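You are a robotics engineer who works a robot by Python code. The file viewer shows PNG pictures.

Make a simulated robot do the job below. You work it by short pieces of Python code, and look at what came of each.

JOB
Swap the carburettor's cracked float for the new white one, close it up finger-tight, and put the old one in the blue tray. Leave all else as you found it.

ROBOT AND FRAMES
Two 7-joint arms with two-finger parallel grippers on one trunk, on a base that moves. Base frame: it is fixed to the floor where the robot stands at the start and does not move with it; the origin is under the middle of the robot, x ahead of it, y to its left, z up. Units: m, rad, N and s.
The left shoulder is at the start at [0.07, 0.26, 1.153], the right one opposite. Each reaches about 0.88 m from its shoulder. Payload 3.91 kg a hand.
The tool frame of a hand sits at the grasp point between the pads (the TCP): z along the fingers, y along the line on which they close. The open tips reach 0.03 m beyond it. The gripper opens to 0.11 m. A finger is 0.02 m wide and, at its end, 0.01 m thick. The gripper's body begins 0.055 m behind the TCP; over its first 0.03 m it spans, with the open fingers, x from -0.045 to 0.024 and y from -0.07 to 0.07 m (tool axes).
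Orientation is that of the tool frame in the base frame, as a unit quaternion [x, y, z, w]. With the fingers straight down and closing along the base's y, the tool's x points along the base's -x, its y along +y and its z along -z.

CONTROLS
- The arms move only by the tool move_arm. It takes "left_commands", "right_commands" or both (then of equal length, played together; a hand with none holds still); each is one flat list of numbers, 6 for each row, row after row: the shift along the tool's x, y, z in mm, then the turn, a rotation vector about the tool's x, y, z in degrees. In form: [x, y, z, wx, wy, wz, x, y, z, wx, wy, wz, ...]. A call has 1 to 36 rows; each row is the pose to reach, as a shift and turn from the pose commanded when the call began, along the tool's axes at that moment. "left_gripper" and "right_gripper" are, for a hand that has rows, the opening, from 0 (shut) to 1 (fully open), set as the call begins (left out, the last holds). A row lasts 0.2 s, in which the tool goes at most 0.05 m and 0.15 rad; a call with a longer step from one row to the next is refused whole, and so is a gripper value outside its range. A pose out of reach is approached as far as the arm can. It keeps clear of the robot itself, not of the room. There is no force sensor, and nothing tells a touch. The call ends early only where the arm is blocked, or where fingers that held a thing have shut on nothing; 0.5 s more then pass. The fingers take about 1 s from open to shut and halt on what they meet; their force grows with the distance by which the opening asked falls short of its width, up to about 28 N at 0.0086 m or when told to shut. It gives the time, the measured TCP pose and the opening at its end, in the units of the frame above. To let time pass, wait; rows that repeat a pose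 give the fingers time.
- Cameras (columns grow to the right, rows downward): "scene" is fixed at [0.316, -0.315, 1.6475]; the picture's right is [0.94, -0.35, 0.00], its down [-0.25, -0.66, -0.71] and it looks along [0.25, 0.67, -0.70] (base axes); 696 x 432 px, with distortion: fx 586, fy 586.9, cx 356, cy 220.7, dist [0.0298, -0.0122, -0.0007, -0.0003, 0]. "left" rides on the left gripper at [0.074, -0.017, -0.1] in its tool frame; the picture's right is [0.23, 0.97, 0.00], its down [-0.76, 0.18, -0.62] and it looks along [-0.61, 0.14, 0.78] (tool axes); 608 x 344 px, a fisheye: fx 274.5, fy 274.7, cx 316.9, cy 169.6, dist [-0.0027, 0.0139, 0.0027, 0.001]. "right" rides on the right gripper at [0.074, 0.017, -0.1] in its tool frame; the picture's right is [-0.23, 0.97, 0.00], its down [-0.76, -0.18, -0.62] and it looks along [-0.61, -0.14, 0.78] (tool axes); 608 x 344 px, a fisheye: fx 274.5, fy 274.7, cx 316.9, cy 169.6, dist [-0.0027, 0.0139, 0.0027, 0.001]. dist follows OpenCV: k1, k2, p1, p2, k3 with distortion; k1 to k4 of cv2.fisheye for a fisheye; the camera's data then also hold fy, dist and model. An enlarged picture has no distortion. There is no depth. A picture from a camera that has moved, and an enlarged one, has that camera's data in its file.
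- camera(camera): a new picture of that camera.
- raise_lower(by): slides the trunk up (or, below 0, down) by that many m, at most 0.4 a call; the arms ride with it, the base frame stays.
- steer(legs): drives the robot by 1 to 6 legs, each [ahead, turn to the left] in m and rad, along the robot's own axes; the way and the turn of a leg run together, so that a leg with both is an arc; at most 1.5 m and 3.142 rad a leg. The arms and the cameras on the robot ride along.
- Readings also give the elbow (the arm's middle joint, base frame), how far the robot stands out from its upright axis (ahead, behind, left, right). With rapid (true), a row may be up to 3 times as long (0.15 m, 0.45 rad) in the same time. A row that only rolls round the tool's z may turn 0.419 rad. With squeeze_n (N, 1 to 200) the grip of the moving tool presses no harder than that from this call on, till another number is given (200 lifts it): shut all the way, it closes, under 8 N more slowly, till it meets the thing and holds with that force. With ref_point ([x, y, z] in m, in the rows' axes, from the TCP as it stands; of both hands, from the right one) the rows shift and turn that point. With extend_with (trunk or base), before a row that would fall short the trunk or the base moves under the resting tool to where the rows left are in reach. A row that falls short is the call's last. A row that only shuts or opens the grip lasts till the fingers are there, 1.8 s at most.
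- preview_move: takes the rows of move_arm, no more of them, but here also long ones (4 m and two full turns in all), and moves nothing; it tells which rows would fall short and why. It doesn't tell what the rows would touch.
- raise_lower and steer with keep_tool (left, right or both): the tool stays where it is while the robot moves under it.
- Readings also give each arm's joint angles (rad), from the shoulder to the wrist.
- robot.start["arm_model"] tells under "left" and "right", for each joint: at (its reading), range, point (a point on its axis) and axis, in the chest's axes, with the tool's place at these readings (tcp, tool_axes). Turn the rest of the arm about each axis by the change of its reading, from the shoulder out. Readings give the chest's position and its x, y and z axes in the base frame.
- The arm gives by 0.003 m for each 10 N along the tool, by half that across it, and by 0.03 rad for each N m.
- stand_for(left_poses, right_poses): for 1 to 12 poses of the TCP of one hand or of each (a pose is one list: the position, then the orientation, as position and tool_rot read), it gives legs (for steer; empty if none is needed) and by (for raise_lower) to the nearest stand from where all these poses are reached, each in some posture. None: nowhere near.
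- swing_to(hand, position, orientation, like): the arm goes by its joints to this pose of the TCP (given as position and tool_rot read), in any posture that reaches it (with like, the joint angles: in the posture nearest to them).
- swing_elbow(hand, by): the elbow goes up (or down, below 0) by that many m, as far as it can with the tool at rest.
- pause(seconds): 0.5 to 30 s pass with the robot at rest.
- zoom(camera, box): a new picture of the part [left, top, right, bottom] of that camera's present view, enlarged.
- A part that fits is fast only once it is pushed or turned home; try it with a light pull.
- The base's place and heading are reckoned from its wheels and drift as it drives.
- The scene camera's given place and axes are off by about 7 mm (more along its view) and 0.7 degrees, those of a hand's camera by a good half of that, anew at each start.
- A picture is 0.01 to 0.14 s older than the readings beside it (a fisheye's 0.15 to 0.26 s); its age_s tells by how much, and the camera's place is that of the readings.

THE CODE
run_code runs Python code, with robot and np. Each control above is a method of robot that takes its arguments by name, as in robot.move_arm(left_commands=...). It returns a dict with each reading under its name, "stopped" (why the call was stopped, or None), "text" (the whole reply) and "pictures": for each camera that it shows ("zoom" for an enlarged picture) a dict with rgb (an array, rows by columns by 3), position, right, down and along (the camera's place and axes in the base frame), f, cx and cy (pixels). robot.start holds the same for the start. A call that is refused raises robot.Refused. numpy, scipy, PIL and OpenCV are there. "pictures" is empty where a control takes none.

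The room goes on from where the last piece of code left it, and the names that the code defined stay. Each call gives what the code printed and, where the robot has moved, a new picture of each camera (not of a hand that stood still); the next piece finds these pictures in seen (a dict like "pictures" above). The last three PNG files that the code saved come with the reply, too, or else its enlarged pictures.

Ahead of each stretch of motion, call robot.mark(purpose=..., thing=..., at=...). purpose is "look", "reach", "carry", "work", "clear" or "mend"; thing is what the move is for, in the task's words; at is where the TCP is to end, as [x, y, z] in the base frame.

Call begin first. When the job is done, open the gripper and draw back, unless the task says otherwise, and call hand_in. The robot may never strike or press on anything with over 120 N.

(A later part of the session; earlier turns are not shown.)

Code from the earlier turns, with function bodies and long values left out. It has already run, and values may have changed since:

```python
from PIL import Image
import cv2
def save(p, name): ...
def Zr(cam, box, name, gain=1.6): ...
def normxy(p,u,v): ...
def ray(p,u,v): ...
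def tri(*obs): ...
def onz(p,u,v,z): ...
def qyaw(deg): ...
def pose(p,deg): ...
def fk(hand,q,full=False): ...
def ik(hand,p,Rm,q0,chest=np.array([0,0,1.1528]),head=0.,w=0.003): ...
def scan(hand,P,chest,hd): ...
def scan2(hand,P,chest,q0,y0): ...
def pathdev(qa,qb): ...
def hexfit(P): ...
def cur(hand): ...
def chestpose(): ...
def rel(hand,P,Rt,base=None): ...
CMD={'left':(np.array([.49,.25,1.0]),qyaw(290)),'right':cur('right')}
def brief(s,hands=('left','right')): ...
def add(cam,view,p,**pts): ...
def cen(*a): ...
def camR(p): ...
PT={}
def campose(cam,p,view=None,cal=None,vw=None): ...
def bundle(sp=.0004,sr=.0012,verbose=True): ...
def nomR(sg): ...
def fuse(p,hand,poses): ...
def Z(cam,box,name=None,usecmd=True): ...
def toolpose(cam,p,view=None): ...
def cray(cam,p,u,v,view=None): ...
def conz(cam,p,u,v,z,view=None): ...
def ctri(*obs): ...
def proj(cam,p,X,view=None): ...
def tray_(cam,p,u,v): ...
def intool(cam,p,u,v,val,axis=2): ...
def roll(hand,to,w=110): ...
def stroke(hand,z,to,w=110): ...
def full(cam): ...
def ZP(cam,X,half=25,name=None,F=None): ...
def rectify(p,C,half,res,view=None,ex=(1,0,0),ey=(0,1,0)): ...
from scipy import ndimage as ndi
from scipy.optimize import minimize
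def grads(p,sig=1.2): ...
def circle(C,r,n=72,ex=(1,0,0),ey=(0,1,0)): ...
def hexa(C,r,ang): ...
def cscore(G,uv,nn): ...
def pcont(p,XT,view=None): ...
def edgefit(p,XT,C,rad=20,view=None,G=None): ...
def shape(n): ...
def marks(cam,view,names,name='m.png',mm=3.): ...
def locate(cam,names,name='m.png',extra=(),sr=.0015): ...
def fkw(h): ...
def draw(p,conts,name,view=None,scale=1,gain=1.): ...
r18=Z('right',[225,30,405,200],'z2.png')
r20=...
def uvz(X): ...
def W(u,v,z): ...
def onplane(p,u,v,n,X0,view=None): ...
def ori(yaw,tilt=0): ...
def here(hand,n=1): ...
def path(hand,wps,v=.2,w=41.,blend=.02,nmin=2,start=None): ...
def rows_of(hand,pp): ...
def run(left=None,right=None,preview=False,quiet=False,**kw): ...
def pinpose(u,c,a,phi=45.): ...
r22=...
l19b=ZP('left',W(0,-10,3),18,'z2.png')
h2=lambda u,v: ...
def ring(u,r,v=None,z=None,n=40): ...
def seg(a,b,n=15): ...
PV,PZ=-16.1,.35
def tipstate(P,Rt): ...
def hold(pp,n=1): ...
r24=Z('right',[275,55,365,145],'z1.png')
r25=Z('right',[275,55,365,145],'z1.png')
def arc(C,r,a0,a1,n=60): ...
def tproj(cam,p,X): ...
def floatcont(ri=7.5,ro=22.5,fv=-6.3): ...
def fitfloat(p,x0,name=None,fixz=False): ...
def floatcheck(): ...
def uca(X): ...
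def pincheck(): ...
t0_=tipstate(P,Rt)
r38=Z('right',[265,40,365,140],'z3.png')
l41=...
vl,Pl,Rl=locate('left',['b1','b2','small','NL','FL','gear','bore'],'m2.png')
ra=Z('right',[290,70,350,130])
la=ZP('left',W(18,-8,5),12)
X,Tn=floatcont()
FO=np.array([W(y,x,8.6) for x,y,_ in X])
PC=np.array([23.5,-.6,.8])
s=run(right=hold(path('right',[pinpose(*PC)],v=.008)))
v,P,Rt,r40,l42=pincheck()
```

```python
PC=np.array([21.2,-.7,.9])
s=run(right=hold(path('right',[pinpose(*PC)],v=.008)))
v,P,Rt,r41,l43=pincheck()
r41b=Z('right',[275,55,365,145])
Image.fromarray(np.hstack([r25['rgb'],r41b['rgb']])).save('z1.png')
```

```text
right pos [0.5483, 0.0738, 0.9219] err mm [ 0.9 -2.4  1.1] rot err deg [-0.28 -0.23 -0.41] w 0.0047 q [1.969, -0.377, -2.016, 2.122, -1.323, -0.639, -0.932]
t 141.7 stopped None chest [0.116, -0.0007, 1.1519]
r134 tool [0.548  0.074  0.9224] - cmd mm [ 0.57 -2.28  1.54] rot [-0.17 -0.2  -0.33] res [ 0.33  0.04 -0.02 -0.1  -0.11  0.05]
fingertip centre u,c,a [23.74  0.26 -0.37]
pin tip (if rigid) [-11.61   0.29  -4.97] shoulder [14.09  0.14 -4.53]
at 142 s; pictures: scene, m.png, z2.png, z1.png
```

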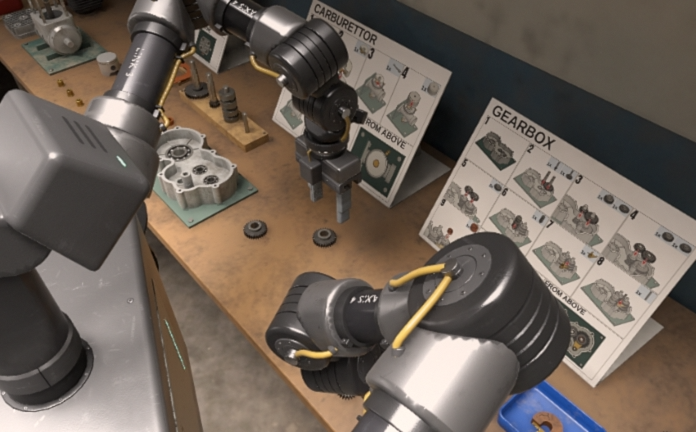

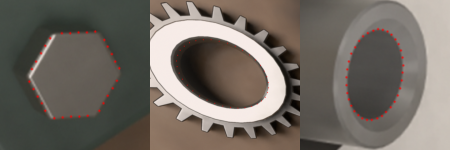

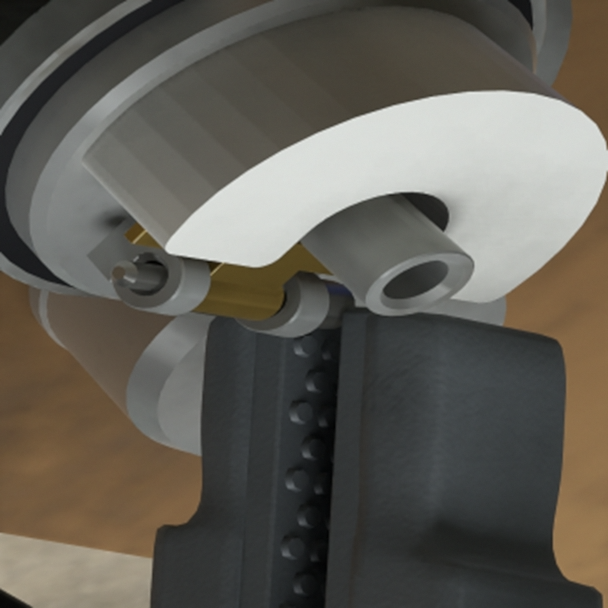

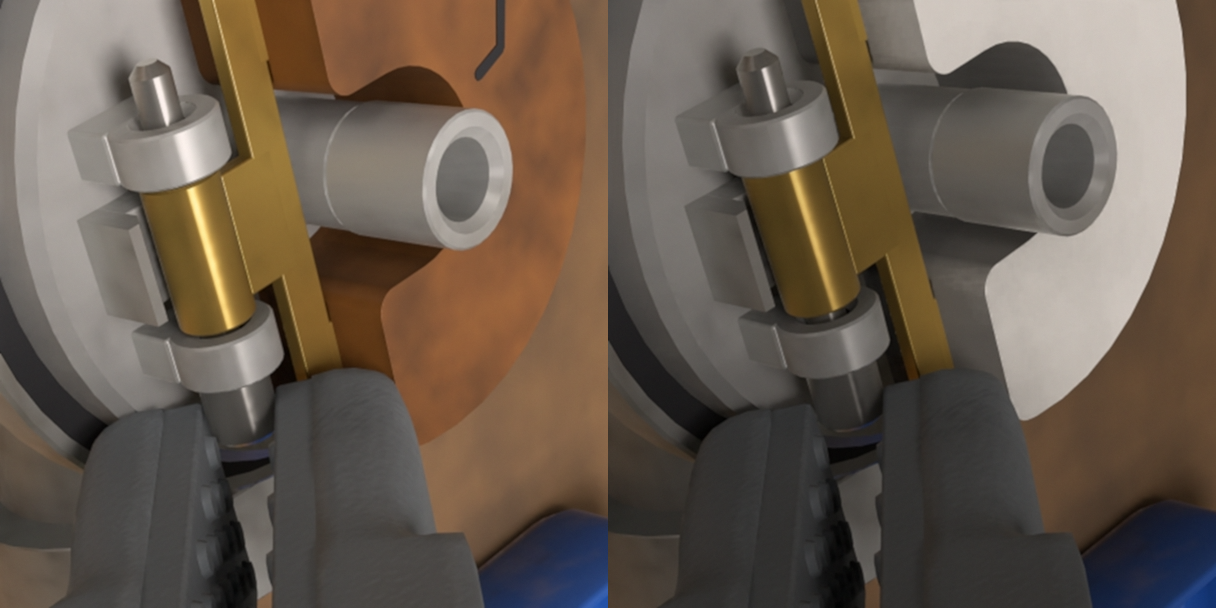

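```python
def patchshift(a,b,box):
    x0,y0,x1,y1=box;A=cv2.cvtColor(a['rgb'],cv2.COLOR_RGB2GRAY).astype(np.float32);B=cv2.cvtColor(b['rgb'],cv2.COLOR_RGB2GRAY).astype(np.float32)
    A=ndi.gaussian_gradient_magnitude(np.log(A+10),1.2);B=ndi.gaussian_gradient_magnitude(np.log(B+10),1.2)
    m=cv2.matchTemplate(B,A[y0:y1,x0:x1],cv2.TM_CCOEFF_NORMED);j,i=np.unravel_index(m.argmax(),m.shape)
    sub=lambda l,c,r:(l-r)/(2*(l-2*c+r))
    return np.array([i+sub(*m[j,i-1:i+2])-x0,j+sub(*m[j-1:j+2,i])-y0])
def pinseat(p):
    d=patchshift(r25,p,(120,50,182,90))-patchshift(r25,p,(60,130,225,195));print('pin out of first seat by mm',round(d[1]/13.5,2),'sideways',round(d[0]/13.5,2))
pinseat(r24);pinseat(r41b)
PC=np.array([24.3,-.6,.7])
robot.mark(purpose='work',thing='float hinge pin (light pull check)',at=[float(x) for x in pinpose(*PC)[:3]])
s=run(right=hold(path('right',[pinpose(*PC)],v=.008)))
v,P,Rt=locate('right',['NR','gear','bore']);t=tipstate(P,Rt)
r42=Z('right',[275,55,365,145],'z1.png');pinseat(r42)
```

```text
pin out of first seat by mm 0.28 sideways -0.1
pin out of first seat by mm 0.34 sideways 0.04
right pos [0.5484, 0.0735, 0.9219] err mm [-0.   0.2  0.9] rot err deg [-0.08 -0.04 -0.13] w 0.0047 q [1.969, -0.372, -2.016, 2.129, -1.319, -0.646, -0.932]
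t 143.2 stopped None chest [0.1173, 0.0007, 1.1524]
r135 tool [0.5481 0.0738 0.9224] - cmd mm [-0.36  0.45  1.36] rot [-0.06 -0.11 -0.14] res [ 0.22  0.05 -0.02 -0.11 -0.11  0.04]
fingertip centre u,c,a [23.84  0.28 -0.39]
pin out of first seat by mm 0.43 sideways 0.06
at 143 s; pictures: scene, m.png, z1.png
```

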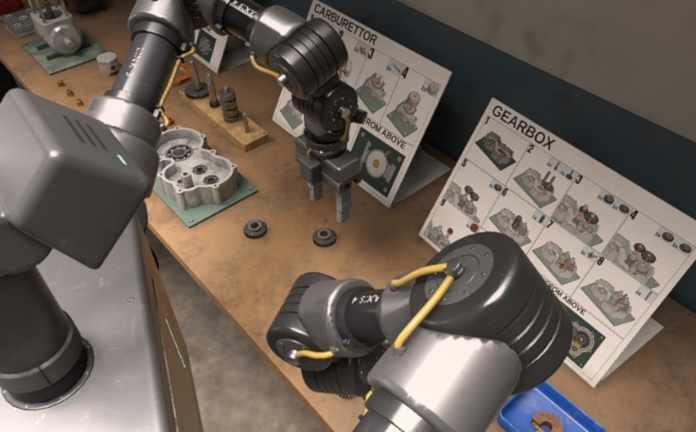

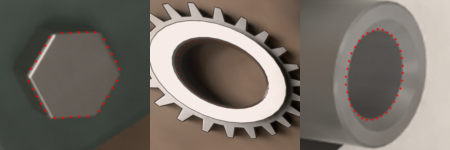

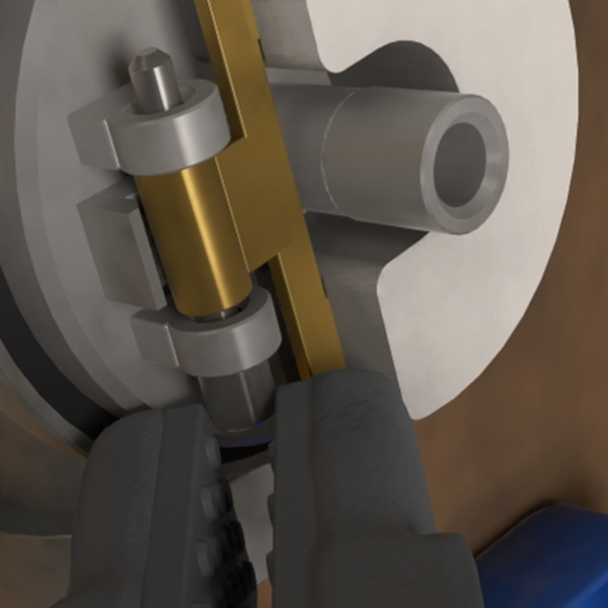

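```python
robot.mark(purpose='clear',thing='float hinge pin',at=[float(x) for x in pinpose(24,0,-20)[:3]])
s=run(right=here('right'),right_gripper=.08,quiet=True)
r43=Z('right',[275,55,365,145],'z3.png');pinseat(r43)
s=run(right=path('right',[pinpose(24.3,-.4,-20)],v=.05))
v,P,Rt=locate('right',['NR','gear','bore'])
r44=Z('right',[265,40,365,140]);l44=ZP('left',W(0,-10,3),18)
Image.fromarray(np.hstack([r22['rgb'],r44['rgb']])).save('z1.png');Image.fromarray(np.hstack([l19b['rgb'],l44['rgb']])).save('z2.png')
```

```text
pin out of first seat by mm 0.34 sideways -0.21
right pos [0.5347, 0.0675, 0.9361] err mm [-0.2 -0.7  0.3] rot err deg [-0.08 -0.04 -0.13] w 0.0098 q [2.028, -0.387, -1.99, 2.197, -1.34, -0.613, -0.848]
t 145.4 stopped None chest [0.1174, 0.0006, 1.1524]
r136 tool [0.5352 0.0676 0.9356] - cmd mm [ 0.37 -0.62 -0.26] rot [-0.09 -0.04 -0.16] res [ 0.06  0.06  0.   -0.07 -0.07  0.01]
at 145 s; pictures: scene, right, m.png, z1.png, z2.png
```

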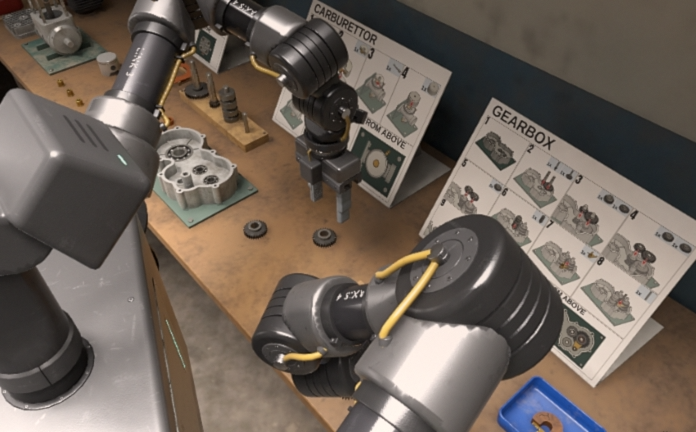

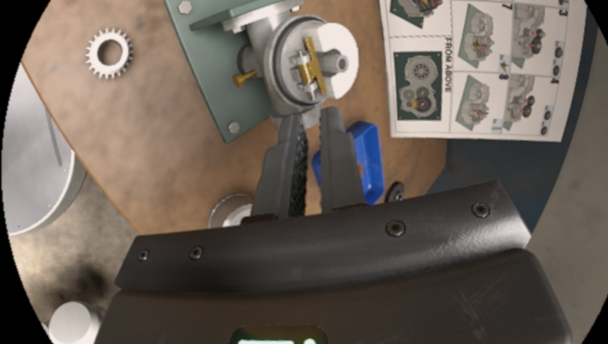

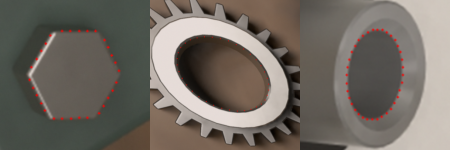

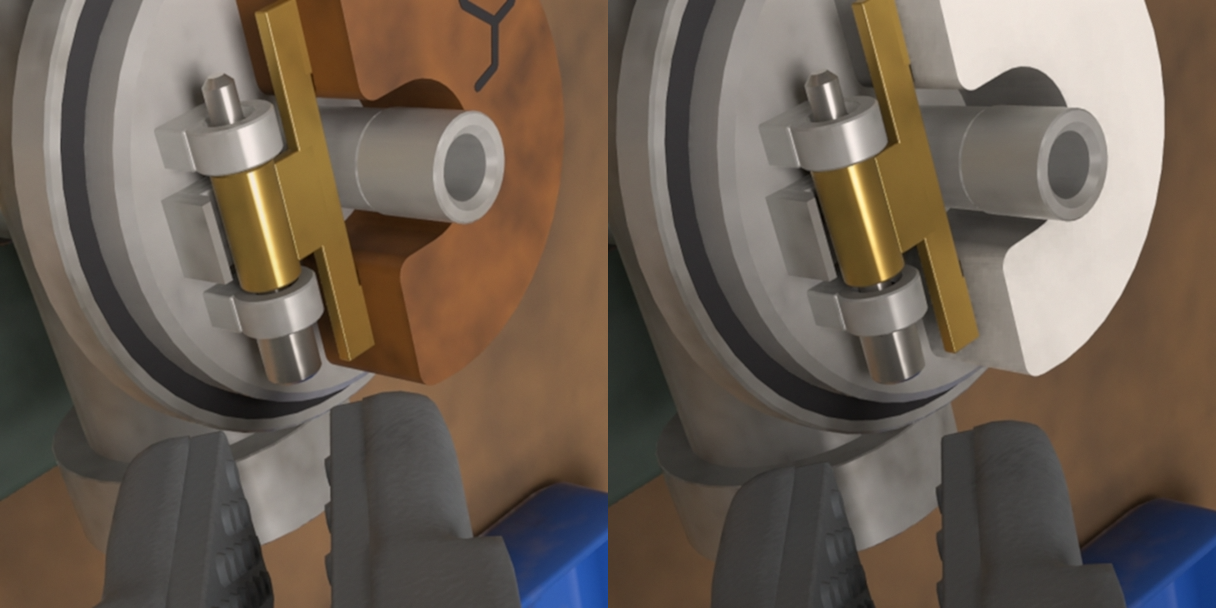

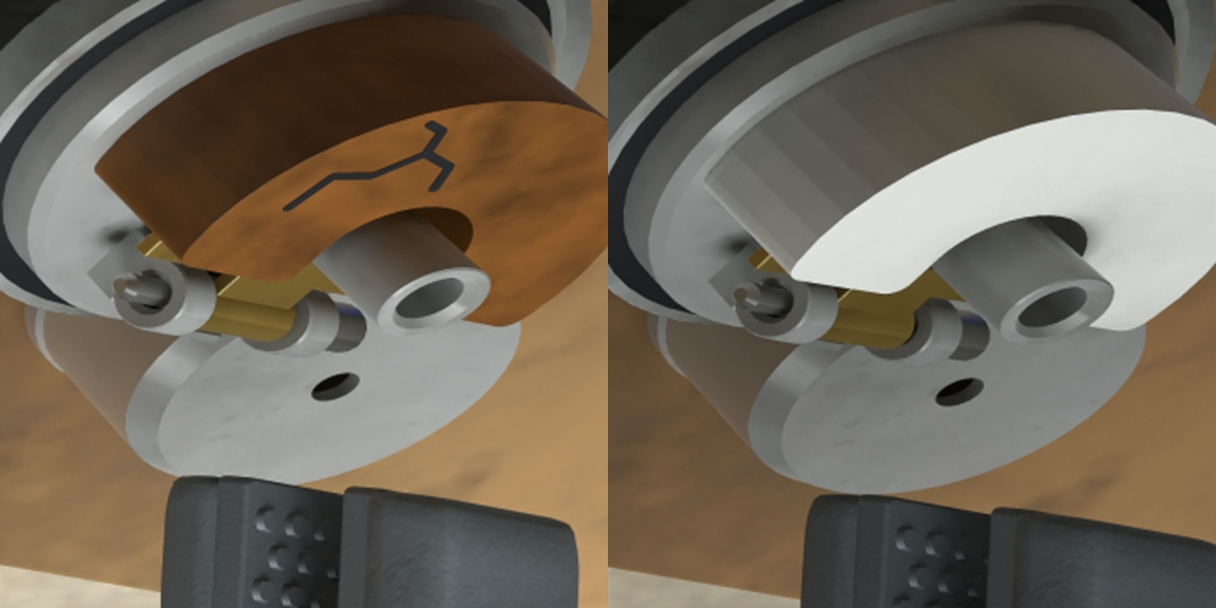

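```python
pr=hold(path('right',[(.545,0.0,.96,-69,18),(.55,-.045,.92,-69,0),(.55,-.045,.8425,-69,0)],v=.12,blend=.03))
pv=run(right=pr,preview=True)
if 'short' not in pv['text']:
    robot.mark(purpose='reach',thing='carburettor bowl',at=[.55,-.045,.8425])
    s=run(right=pr,right_gripper=.72)
    r45=Z('right',[225,30,405,200],'z1.png')
    s8=Z('scene',[395,322,440,358],'z2.png')
```

```text
12 rows: every row is in reach
right pos [0.551, -0.0445, 0.8414] err mm [ 1.   0.5 -1.1] rot err deg [-0.22 -0.12 -0.06] w 0.0787 q [1.78, 0.047, -2.04, 1.908, -1.073, 0.052, -1.688]
t 148.9 stopped None chest [0.1177, -0.0, 1.1538]
at 149 s; pictures: scene, right, z1.png, z2.png
```

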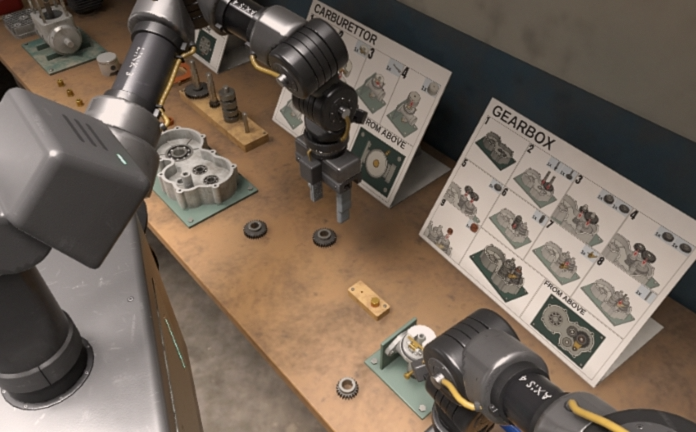

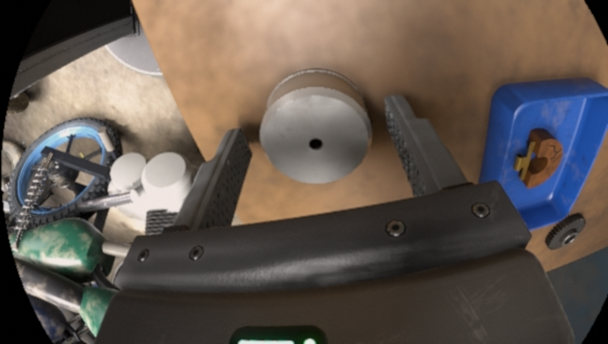

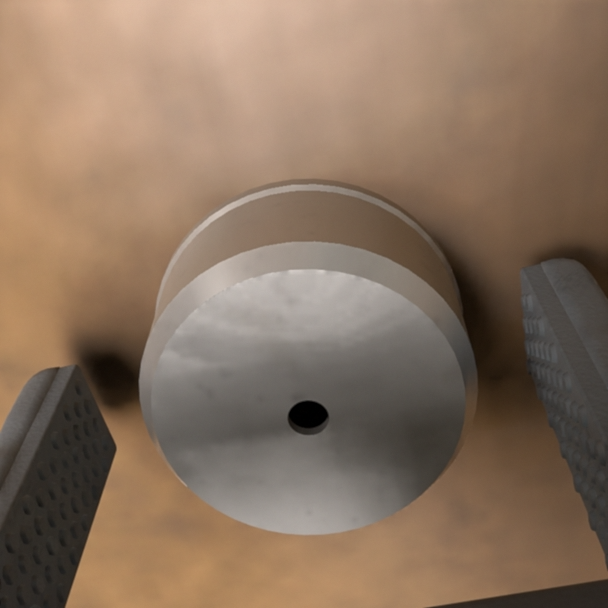

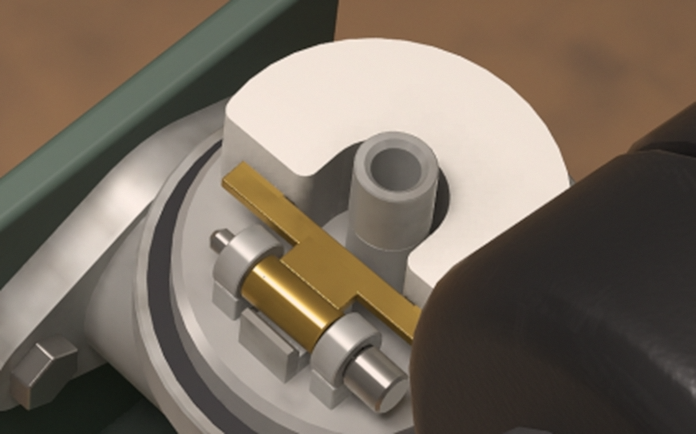

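```python
def fitbowl(p,x0=(0,0,12.2)):
    X,Tn=circle([0,0,0],26.,90)
    def uvn(x):
        uv=tproj('right',p,(X+x)/1000);t=tproj('right',p,(X+.1*Tn+x)/1000)-uv;t/=np.linalg.norm(t,axis=1)[:,None];return uv,np.c_[-t[:,1],t[:,0]]
    x=np.array(x0,float)
    for sig in (3,2,1.2):
        G=grads(p,sig);x=minimize(lambda x:-cscore(G,*uvn(x)),x,method='Nelder-Mead',options=dict(initial_simplex=x+np.vstack([np.zeros(3),np.eye(3)])*sig/8,xatol=.005,fatol=1e-6)).x
    return x
print('first grip',fitbowl(r18),fitbowl(r20))
s=run(right=here('right'),right_gripper=0.,squeeze_n=18)
r46=Z('right',[225,30,405,200]);xb=fitbowl(r46);print(xb)
if s['right_gripper_width']>.055:
    BC=np.array([0.,-.5,62.])
    pr=hold(path('right',[(.55,-.045,.97,-69),np.r_[W(BC[0],BC[1],90),-69],np.r_[W(*BC),-69]],v=.15,blend=.03))
    pv=run(right=pr,preview=True)
    if 'short' not in pv['text']:
        robot.mark(purpose='carry',thing='carburettor bowl',at=[float(x) for x in W(0,0,30)])
        s=run(right=pr)
        v,P,Rt=locate('right',['NL','gear'])
        r47=Z('right',[225,30,405,200],'z1.png');xb=fitbowl(r47);print(xb,uvz(P),'top',uvz(P+Rt@xb/1000),'rim',uvz(P+Rt@(xb+[0,0,31])/1000))
        l45=ZP('left',W(0,0,15),30,'z2.png')
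```

```text
first grip [-0.5811 -0.0594 11.4537] [-0.6076 -0.0707 11.5153]
right pos [0.551, -0.0449, 0.8413] err mm [ 1.   0.1 -1.2] rot err deg [-0.22 -0.12 -0.06] w 0.0572 q [1.78, 0.049, -2.04, 1.906, -1.075, 0.054, -1.689]
t 150.2 stopped None chest [0.1177, -0.0, 1.1538]
[-0.5419 -0.0975 11.2932]
13 rows: every row is in reach
right pos [0.5762, 0.1083, 0.9629] err mm [ 1.9 -0.7  0.5] rot err deg [ 0.06  0.09 -0.06] w 0.0572 q [2.005, -0.305, -1.915, 1.424, -1.152, 0.48, -1.751]
t 153.0 stopped None chest [0.1178, -0.0006, 1.1529]
r137 tool [0.577  0.1085 0.9675] - cmd mm [ 2.66 -0.44  5.06] rot [-0.    0.08 -0.08] res [ 0.11  0.06 -0.09 -0.04]
[-0.5752 -0.0724 11.3738] [ 1.34  1.84 67.06] top [ 1.92  1.76 55.68] rim [ 1.9   1.72 24.68]
at 153 s; pictures: scene, right, m.png, z1.png, z2.png
```

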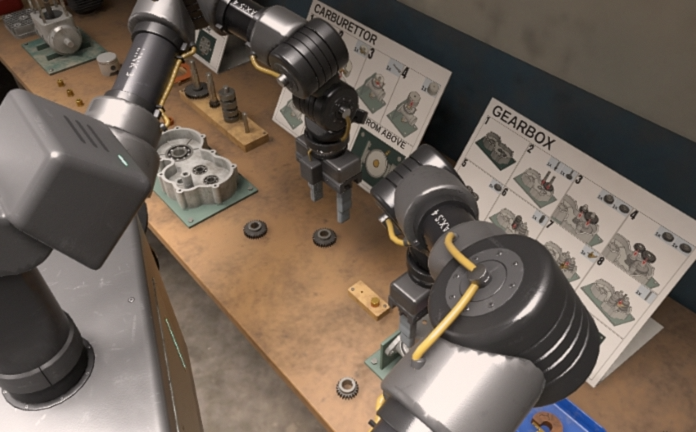

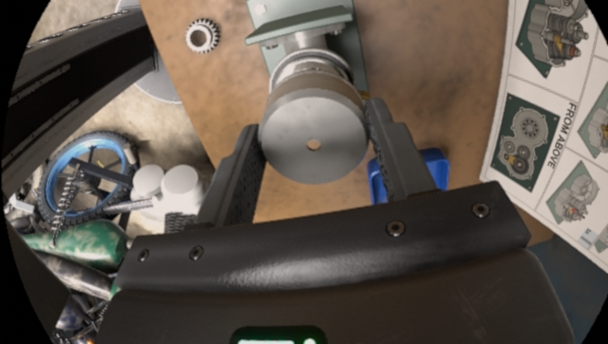

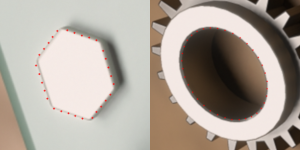

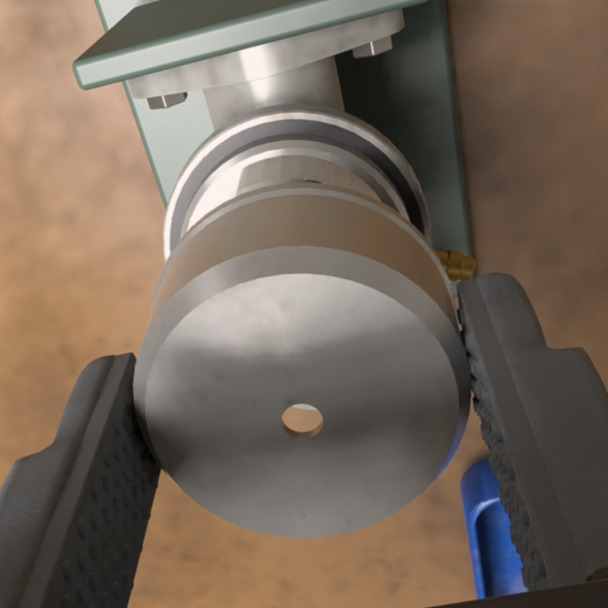

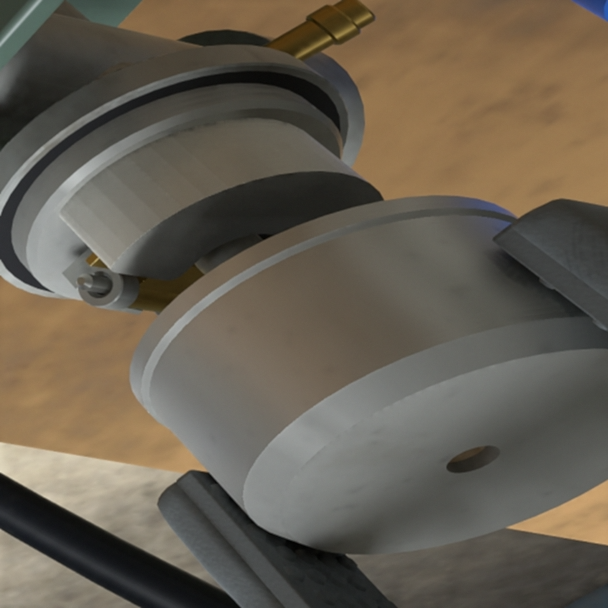

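```python
def bowlcheck():
    v,P,Rt=locate('right',['NL','gear'])
    p=Z('right',[225,30,405,200],'z1.png');xb=fitbowl(p);print(xb,uvz(P),'top',uvz(P+Rt@xb/1000),'rim',uvz(P+Rt@(xb+[0,0,31])/1000))
    vl,_,_=locate('left',['b1','b2','small','NL','FL'],'m2.png')
    q=ZP('left',W(0,0,10),30);C=P+Rt@xb/1000
    c=edgefit(q,circle(C,.0034),C,15,vl)[0];X,e=ctri(('left',q,*c,vl),('right',p,*tproj('right',p,xb/1000)[0],v));print('hole by both cameras',uvz(X),e)
    draw(q,[circle(X,.0034,20),circle(X-[0,0,.031],.03)],'z2.png',vl);return p,q
BC=BC+[-1.2,-1.0,-8]
s=run(right=hold(path('right',[np.r_[W(*BC),-69]],v=.02)))
r48,l46=bowlcheck()
```

```text
right pos [0.5732, 0.1095, 0.9551] err mm [ 0.3 -0.2  0.7] rot err deg [-0.03  0.16 -0.06] w 0.0572 q [1.991, -0.307, -1.918, 1.431, -1.145, 0.461, -1.74]
t 154.3 stopped None chest [0.1176, -0.0003, 1.1528]
r138 tool [0.5739 0.1094 0.9558] - cmd mm [ 0.99 -0.37  1.37] rot [-0.03  0.06 -0.11] res [ 0.05  0.07 -0.05 -0.06]
[-0.5724 -0.0648 11.3551] [-0.5  -0.7  55.37] top [ 0.07 -0.77 44.02] rim [ 0.08 -0.81 13.02]
l139 tool [0.5223 0.372  0.9898] - cmd mm [ 2.26  2.03 -0.15] rot [ 0.06  0.05 -0.18] res [ 0.12 -0.12 -0.02  0.01 -0.07  0.07 -0.08  0.05  0.07 -0.04]
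hole by both cameras [ 0.33 -0.83 43.62] [0.01 0.01]
at 154 s; pictures: scene, right, z1.png, m2.png, z2.png
```

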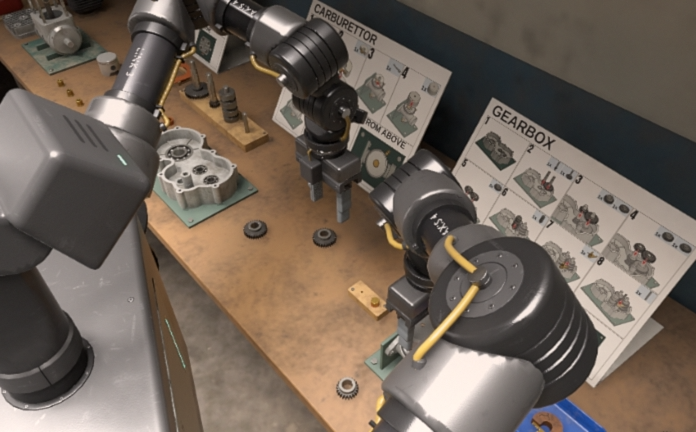

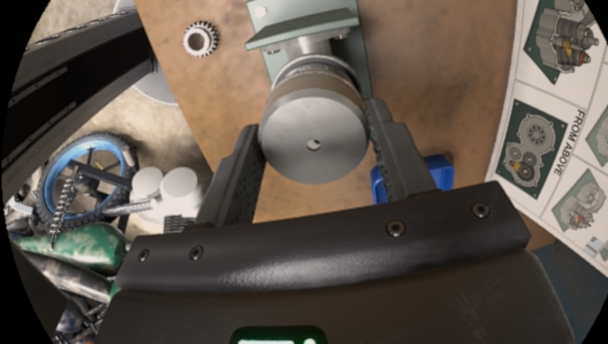

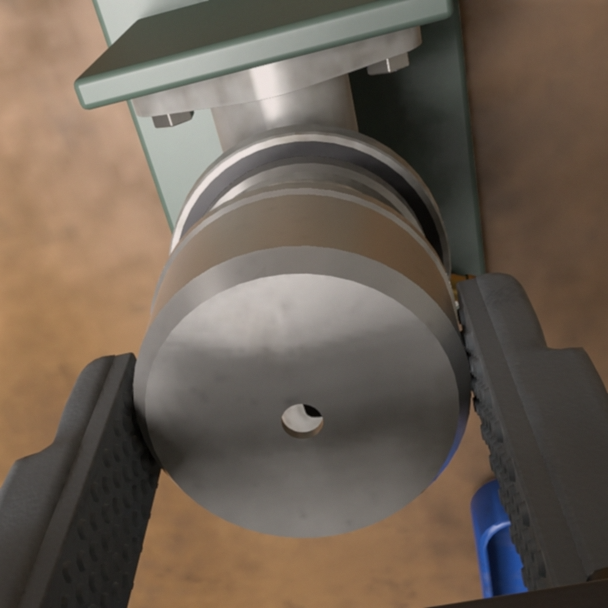

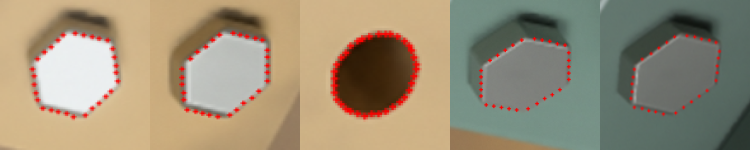

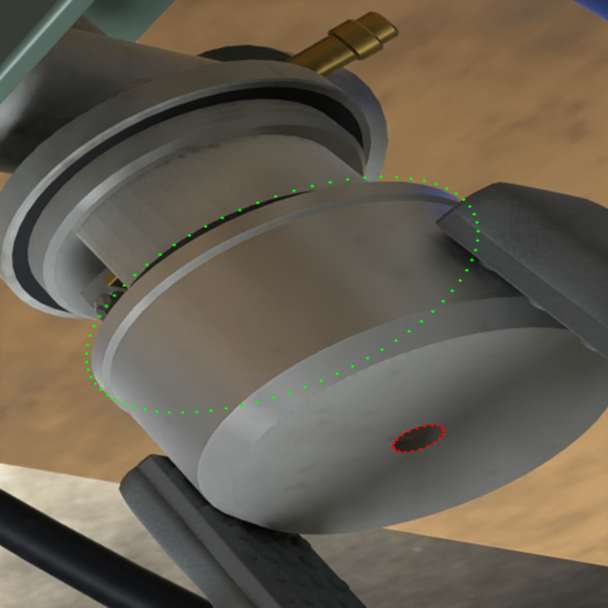

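```python
BC=BC+[-.1,.6,-17.5]
s=run(right=hold(path('right',[np.r_[W(*BC),-69]],v=.025)))
r49,l47=bowlcheck()
```

```text
right pos [0.575, 0.1116, 0.9371] err mm [1.5 1.6 0.2] rot err deg [ 0.    0.   -0.06] w 0.0572 q [1.958, -0.318, -1.939, 1.422, -1.131, 0.435, -1.74]
t 155.8 stopped None chest [0.1175, -0.0003, 1.1529]
r140 tool [0.5755 0.1106 0.9382] - cmd mm [2.05 0.53 1.34] rot [-0.03  0.01 -0.11] res [ 0.08  0.08 -0.07 -0.07]
[-0.5689 -0.0575 11.3442] [-1.08  1.2  37.84] top [-0.5   1.14 26.5 ] rim [-0.49  1.13 -4.5 ]
l141 tool [0.5224 0.372  0.9898] - cmd mm [ 2.42  2.05 -0.22] rot [ 0.08  0.04 -0.19] res [ 0.1  -0.1   0.01  0.01 -0.08  0.07 -0.09  0.04  0.05 -0.04]
hole by both cameras [-0.42  1.2  26.42] [0.08 0.08]
at 156 s; pictures: scene, right, z1.png, m2.png, z2.png
```

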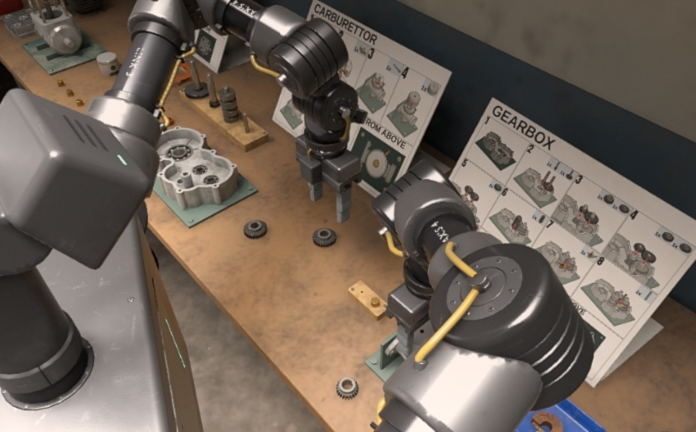

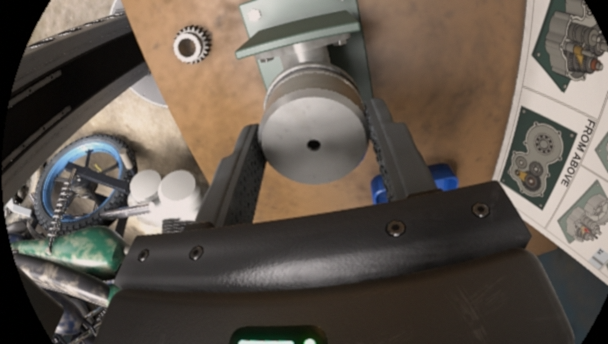

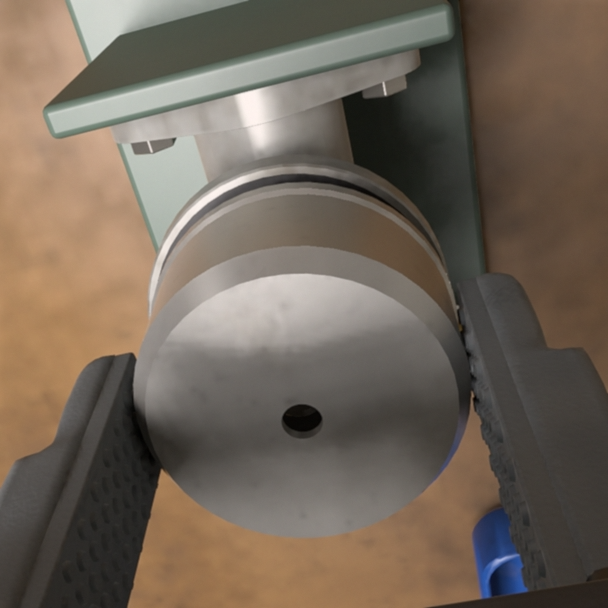

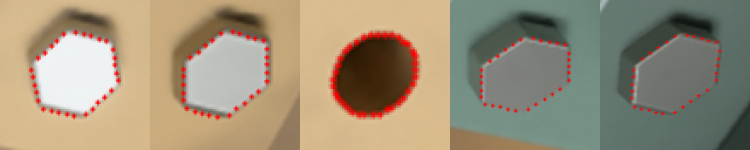

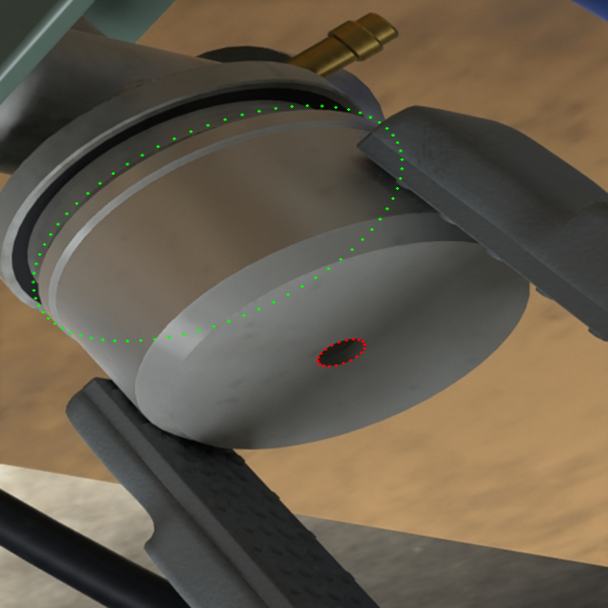

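```python
B1=BC+[.3,-.9,-1.5];BC=BC+[.3,-.9,-9.2]
s=run(right=hold(path('right',[np.r_[W(*B1),-69],np.r_[W(*BC),-69]],v=.012,blend=.0005)))
r50,l48=bowlcheck();print('original hole',uvz(PT['hole']))
Image.fromarray(np.hstack([r18['rgb'],r50['rgb']])).save('z1.png')
```

```text
right pos [0.5746, 0.1098, 0.9298] err mm [1.9 0.4 2.1] rot err deg [ 0.03 -0.16  0.03] w 0.0572 q [1.944, -0.316, -1.946, 1.435, -1.124, 0.414, -1.733]
t 157.3 stopped None chest [0.1177, -0.0002, 1.1529]
r142 tool [0.5743 0.1094 0.9297] - cmd mm [ 1.56 -0.09  2.05] rot [-0.   -0.09 -0.09] res [ 0.06  0.08 -0.05 -0.07]
[-0.5126 -0.0222 11.234 ] [-0.37 -0.37 29.35] top [ 0.15 -0.37 18.12] rim [  0.17  -0.33 -12.88]
l143 tool [0.5226 0.3721 0.9896] - cmd mm [ 2.57  2.11 -0.36] rot [ 0.08  0.04 -0.2 ] res [ 0.1  -0.09  0.01 -0.   -0.08  0.08 -0.09  0.04  0.05 -0.03]
hole by both cameras [ 0.2  -0.38 18.04] [0. 0.]
original hole [ 0.32  0.36 17.99]
at 157 s; pictures: scene, right, m2.png, z2.png, z1.png
```

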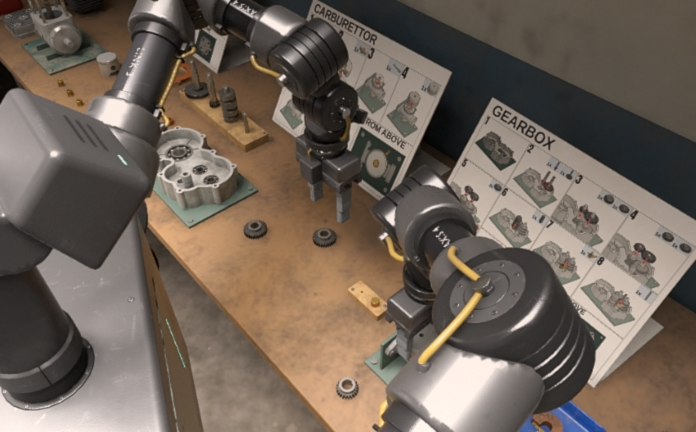

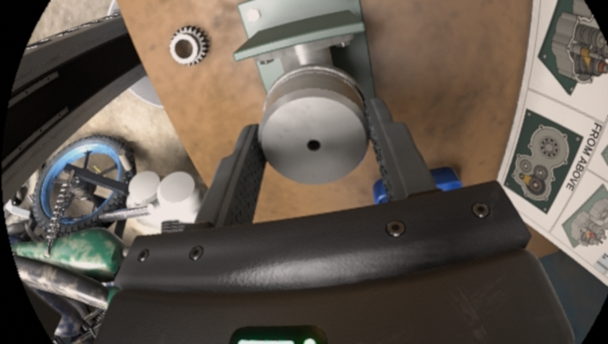

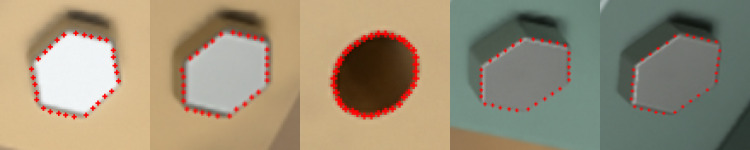

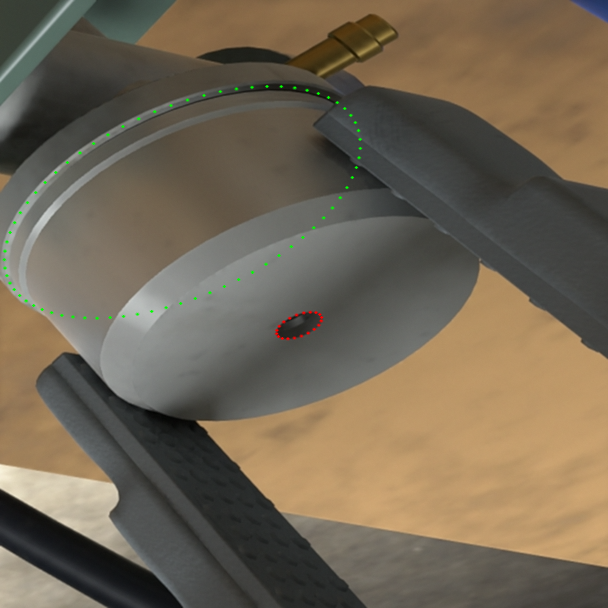

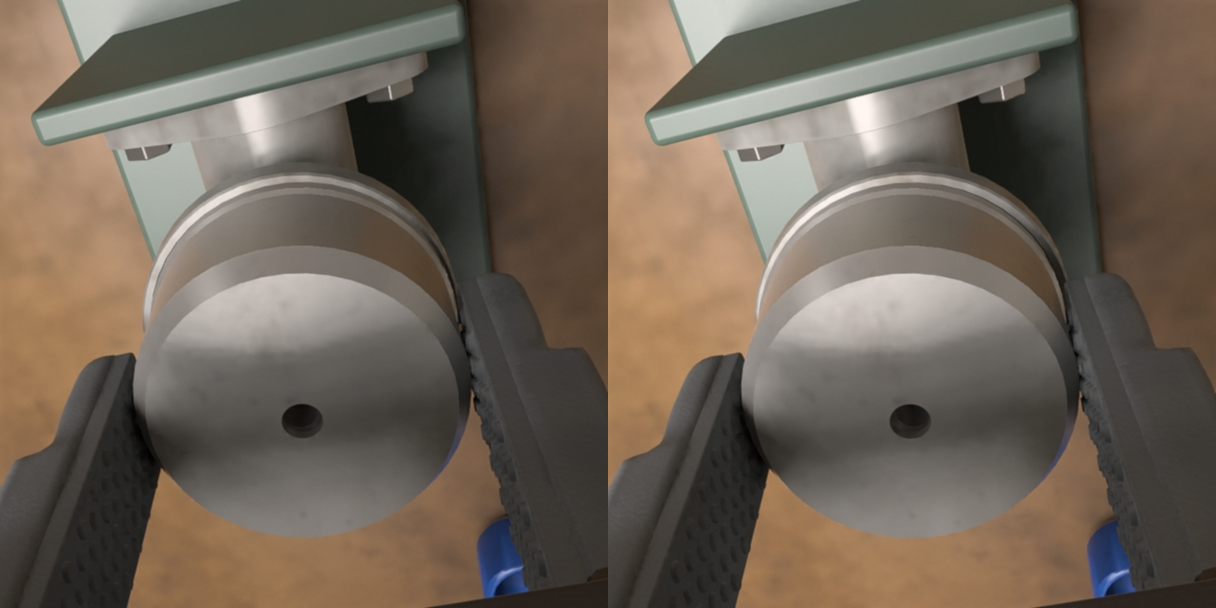

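```python
robot.mark(purpose='clear',thing='carburettor bowl',at=[.4853,-.1172,1.0445])
s=run(right=here('right'),right_gripper=.75,quiet=True)
Pc=CMD['right'][0];HB=PT['big']
pr=path('right',[(Pc[0],Pc[1],.995,-69),(.4853,-.1172,1.0445,0)],v=.16,blend=.025)
pl=np.vstack([here('left',4),hold(path('left',[(HB[0],HB[1]+.0005,.92,291),(HB[0],HB[1]+.0005,.868,291)],v=.12,blend=.03),2)])
pv=run(left=pl,right=pr,preview=True)
if 'short' not in pv['text']:
    robot.mark(purpose='reach',thing='carburettor bowl bolt',at=[HB[0],HB[1],.849])
    s=run(left=pl,right=pr,left_gripper=.27)
    v,P,Rt=locate('left',['b1','small','NL']);print('hole in tool',Rt.T@(PT['big']-P)*1000)
    l49=Z('left',[285,85,345,145],'z1.png')
    r51=Z('right',[495,85,575,165],'z2.png')
```

```text
21 rows: every row is in reach
left pos [0.5622, 0.2575, 0.8686] err mm [-0.1  0.5  0.6] rot err deg [0.06 0.09 0.19] w 0.0299 q [1.887, 0.621, -2.142, 2.126, -1.117, 0.024, 1.806]
right pos [0.4851, -0.1181, 1.0453] err mm [-0.2 -0.9  0.8] rot err deg [ 0.11 -0.11  0.  ] w 0.082 q [2.297, 0.319, -1.859, 2.314, -1.058, 0.469, -2.691]
t 162.6 stopped None chest [0.1175, -0.0003, 1.1534]
l144 tool [0.5628 0.2574 0.868 ] - cmd mm [ 0.56  0.47 -0.04] rot [ 0.09  0.03 -0.02] res [-0.01 -0.01  0.04  0.05 -0.03 -0.04]
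hole in tool [-0.7963 -0.8746 52.1703]
at 163 s; pictures: scene, right, left, m.png, z1.png, z2.png
```

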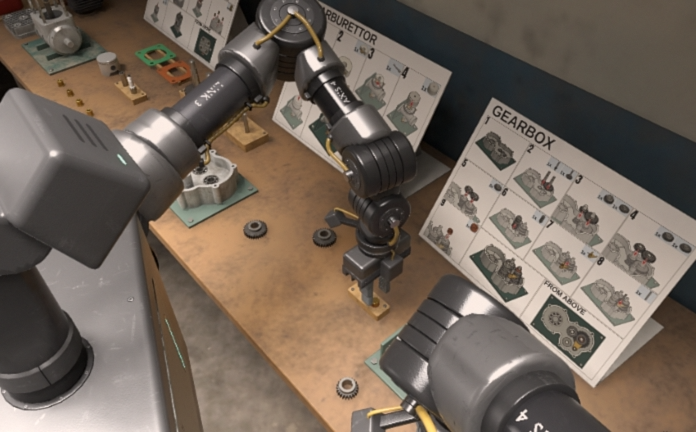

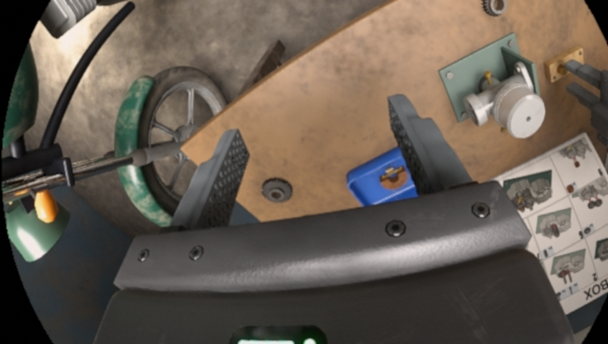

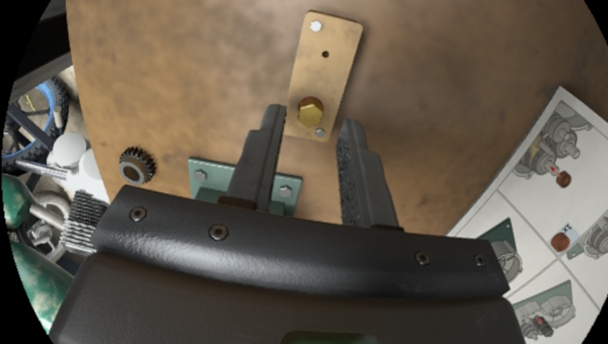

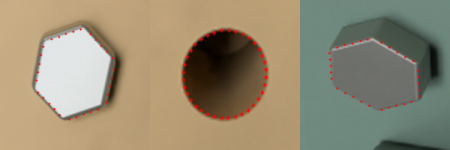

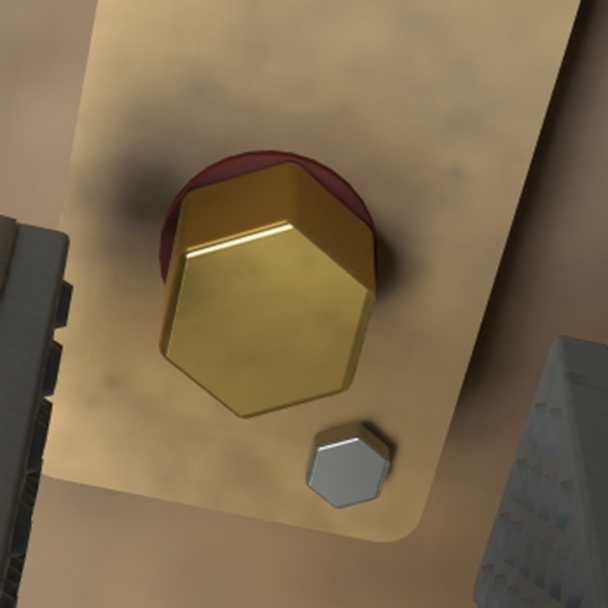

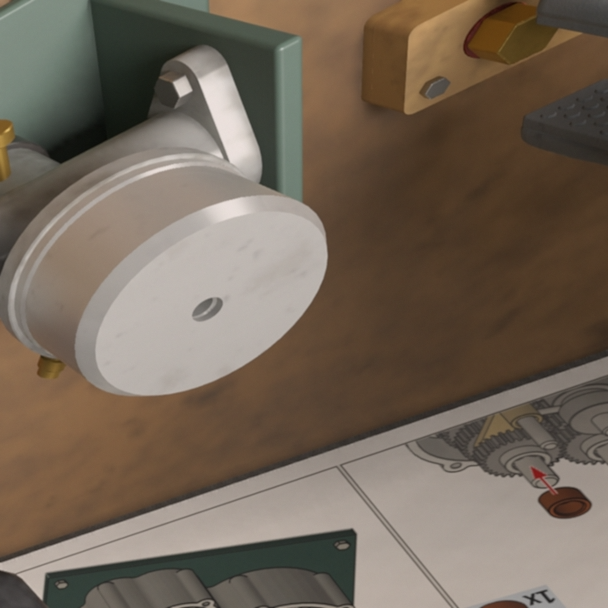

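```python
zt=PT['big'][2]+.011
c,a,r=hexfit([conz('left',l49,u,v_,zt,v) for u,v_ in [(184,252),(292,222),(374,293),(349,390),(244,418),(162,352)]]);print(c,a,r,PT['big'])
d=np.r_[c,0]-np.r_[P[:2],0];tg=CMD['left'][0]+d*.7;tg[2]=PT['big'][2]+.0328
s=run(left=hold(path('left',[np.r_[tg,291]],v=.04)))
s=run(left=here('left'),left_gripper=0.,squeeze_n=200)
v,P,Rt=locate('left',['b1','small','NL']);print('hole in tool',Rt.T@(PT['big']-P)*1000)
l50=Z('left',[255,60,375,175],'z1.png')
if s['left_gripper_width']>.012:
    KC=np.array([0,0,68.])
    pl=hold(path('left',[(tg[0],tg[1],.99,295),np.r_[W(0,0,95),335],np.r_[W(*KC),335]],v=.14,blend=.03),2)
    pv=run(left=pl,preview=True)
    if 'short' not in pv['text']:
        robot.mark(purpose='carry',thing='carburettor bowl bolt',at=[float(x) for x in W(0,0,55)])
        s=run(left=pl)
        v,P,Rt=locate('left',['NL','NR','FL','b2']);print(uvz(P))
        l51=Z('left',[255,60,375,175],'z2.png')
```

```text
[0.5615 0.2569] -9.338491045908274 [7.7593 7.7631 7.7331 7.8053 7.8051 7.8002] [0.5623 0.2565 0.8158]
left pos [0.5622, 0.2558, 0.8478] err mm [ 0.9 -0.8 -0.8] rot err deg [0.22 0.12 0.19] w 0.0299 q [1.836, 0.614, -2.149, 2.11, -1.101, -0.021, 1.798]
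t 163.9 stopped None chest [0.1176, -0.0007, 1.1534]
left pos [0.5624, 0.2557, 0.8478] err mm [ 1.1 -0.9 -0.8] rot err deg [0.06 0.09 0.19] w 0.0128 q [1.836, 0.614, -2.149, 2.108, -1.101, -0.021, 1.798]
t 164.7 stopped None chest [0.1175, -0.0006, 1.1534]
l145 tool [0.5616 0.2562 0.8475] - cmd mm [ 0.27 -0.42 -1.07] rot [0.1  0.06 0.13] res [-0.03 -0.02  0.01  0.03  0.01 -0.01]
hole in tool [-0.0532  0.7313 31.7308]
15 rows: every row is in reach
left pos [0.5768, 0.1087, 0.9686] err mm [ 2.  -0.4  0.2] rot err deg [ 0.05  0.22 -0.29] w 0.0128 q [2.018, 0.271, -1.913, 1.993, -1.199, 0.307, 2.838]
t 167.8 stopped None chest [0.1174, -0.0008, 1.1524]
l146 tool [0.5761 0.1083 0.9672] - cmd mm [ 1.3  -0.86 -1.2 ] rot [-0.01  0.14 -0.15] res [ 0.02 -0.44  0.02  0.09  0.01 -0.02 -0.07  0.05]
[ 1.26  0.92 66.8 ]
at 168 s; pictures: scene, left, z1.png, m.png, z2.png
```

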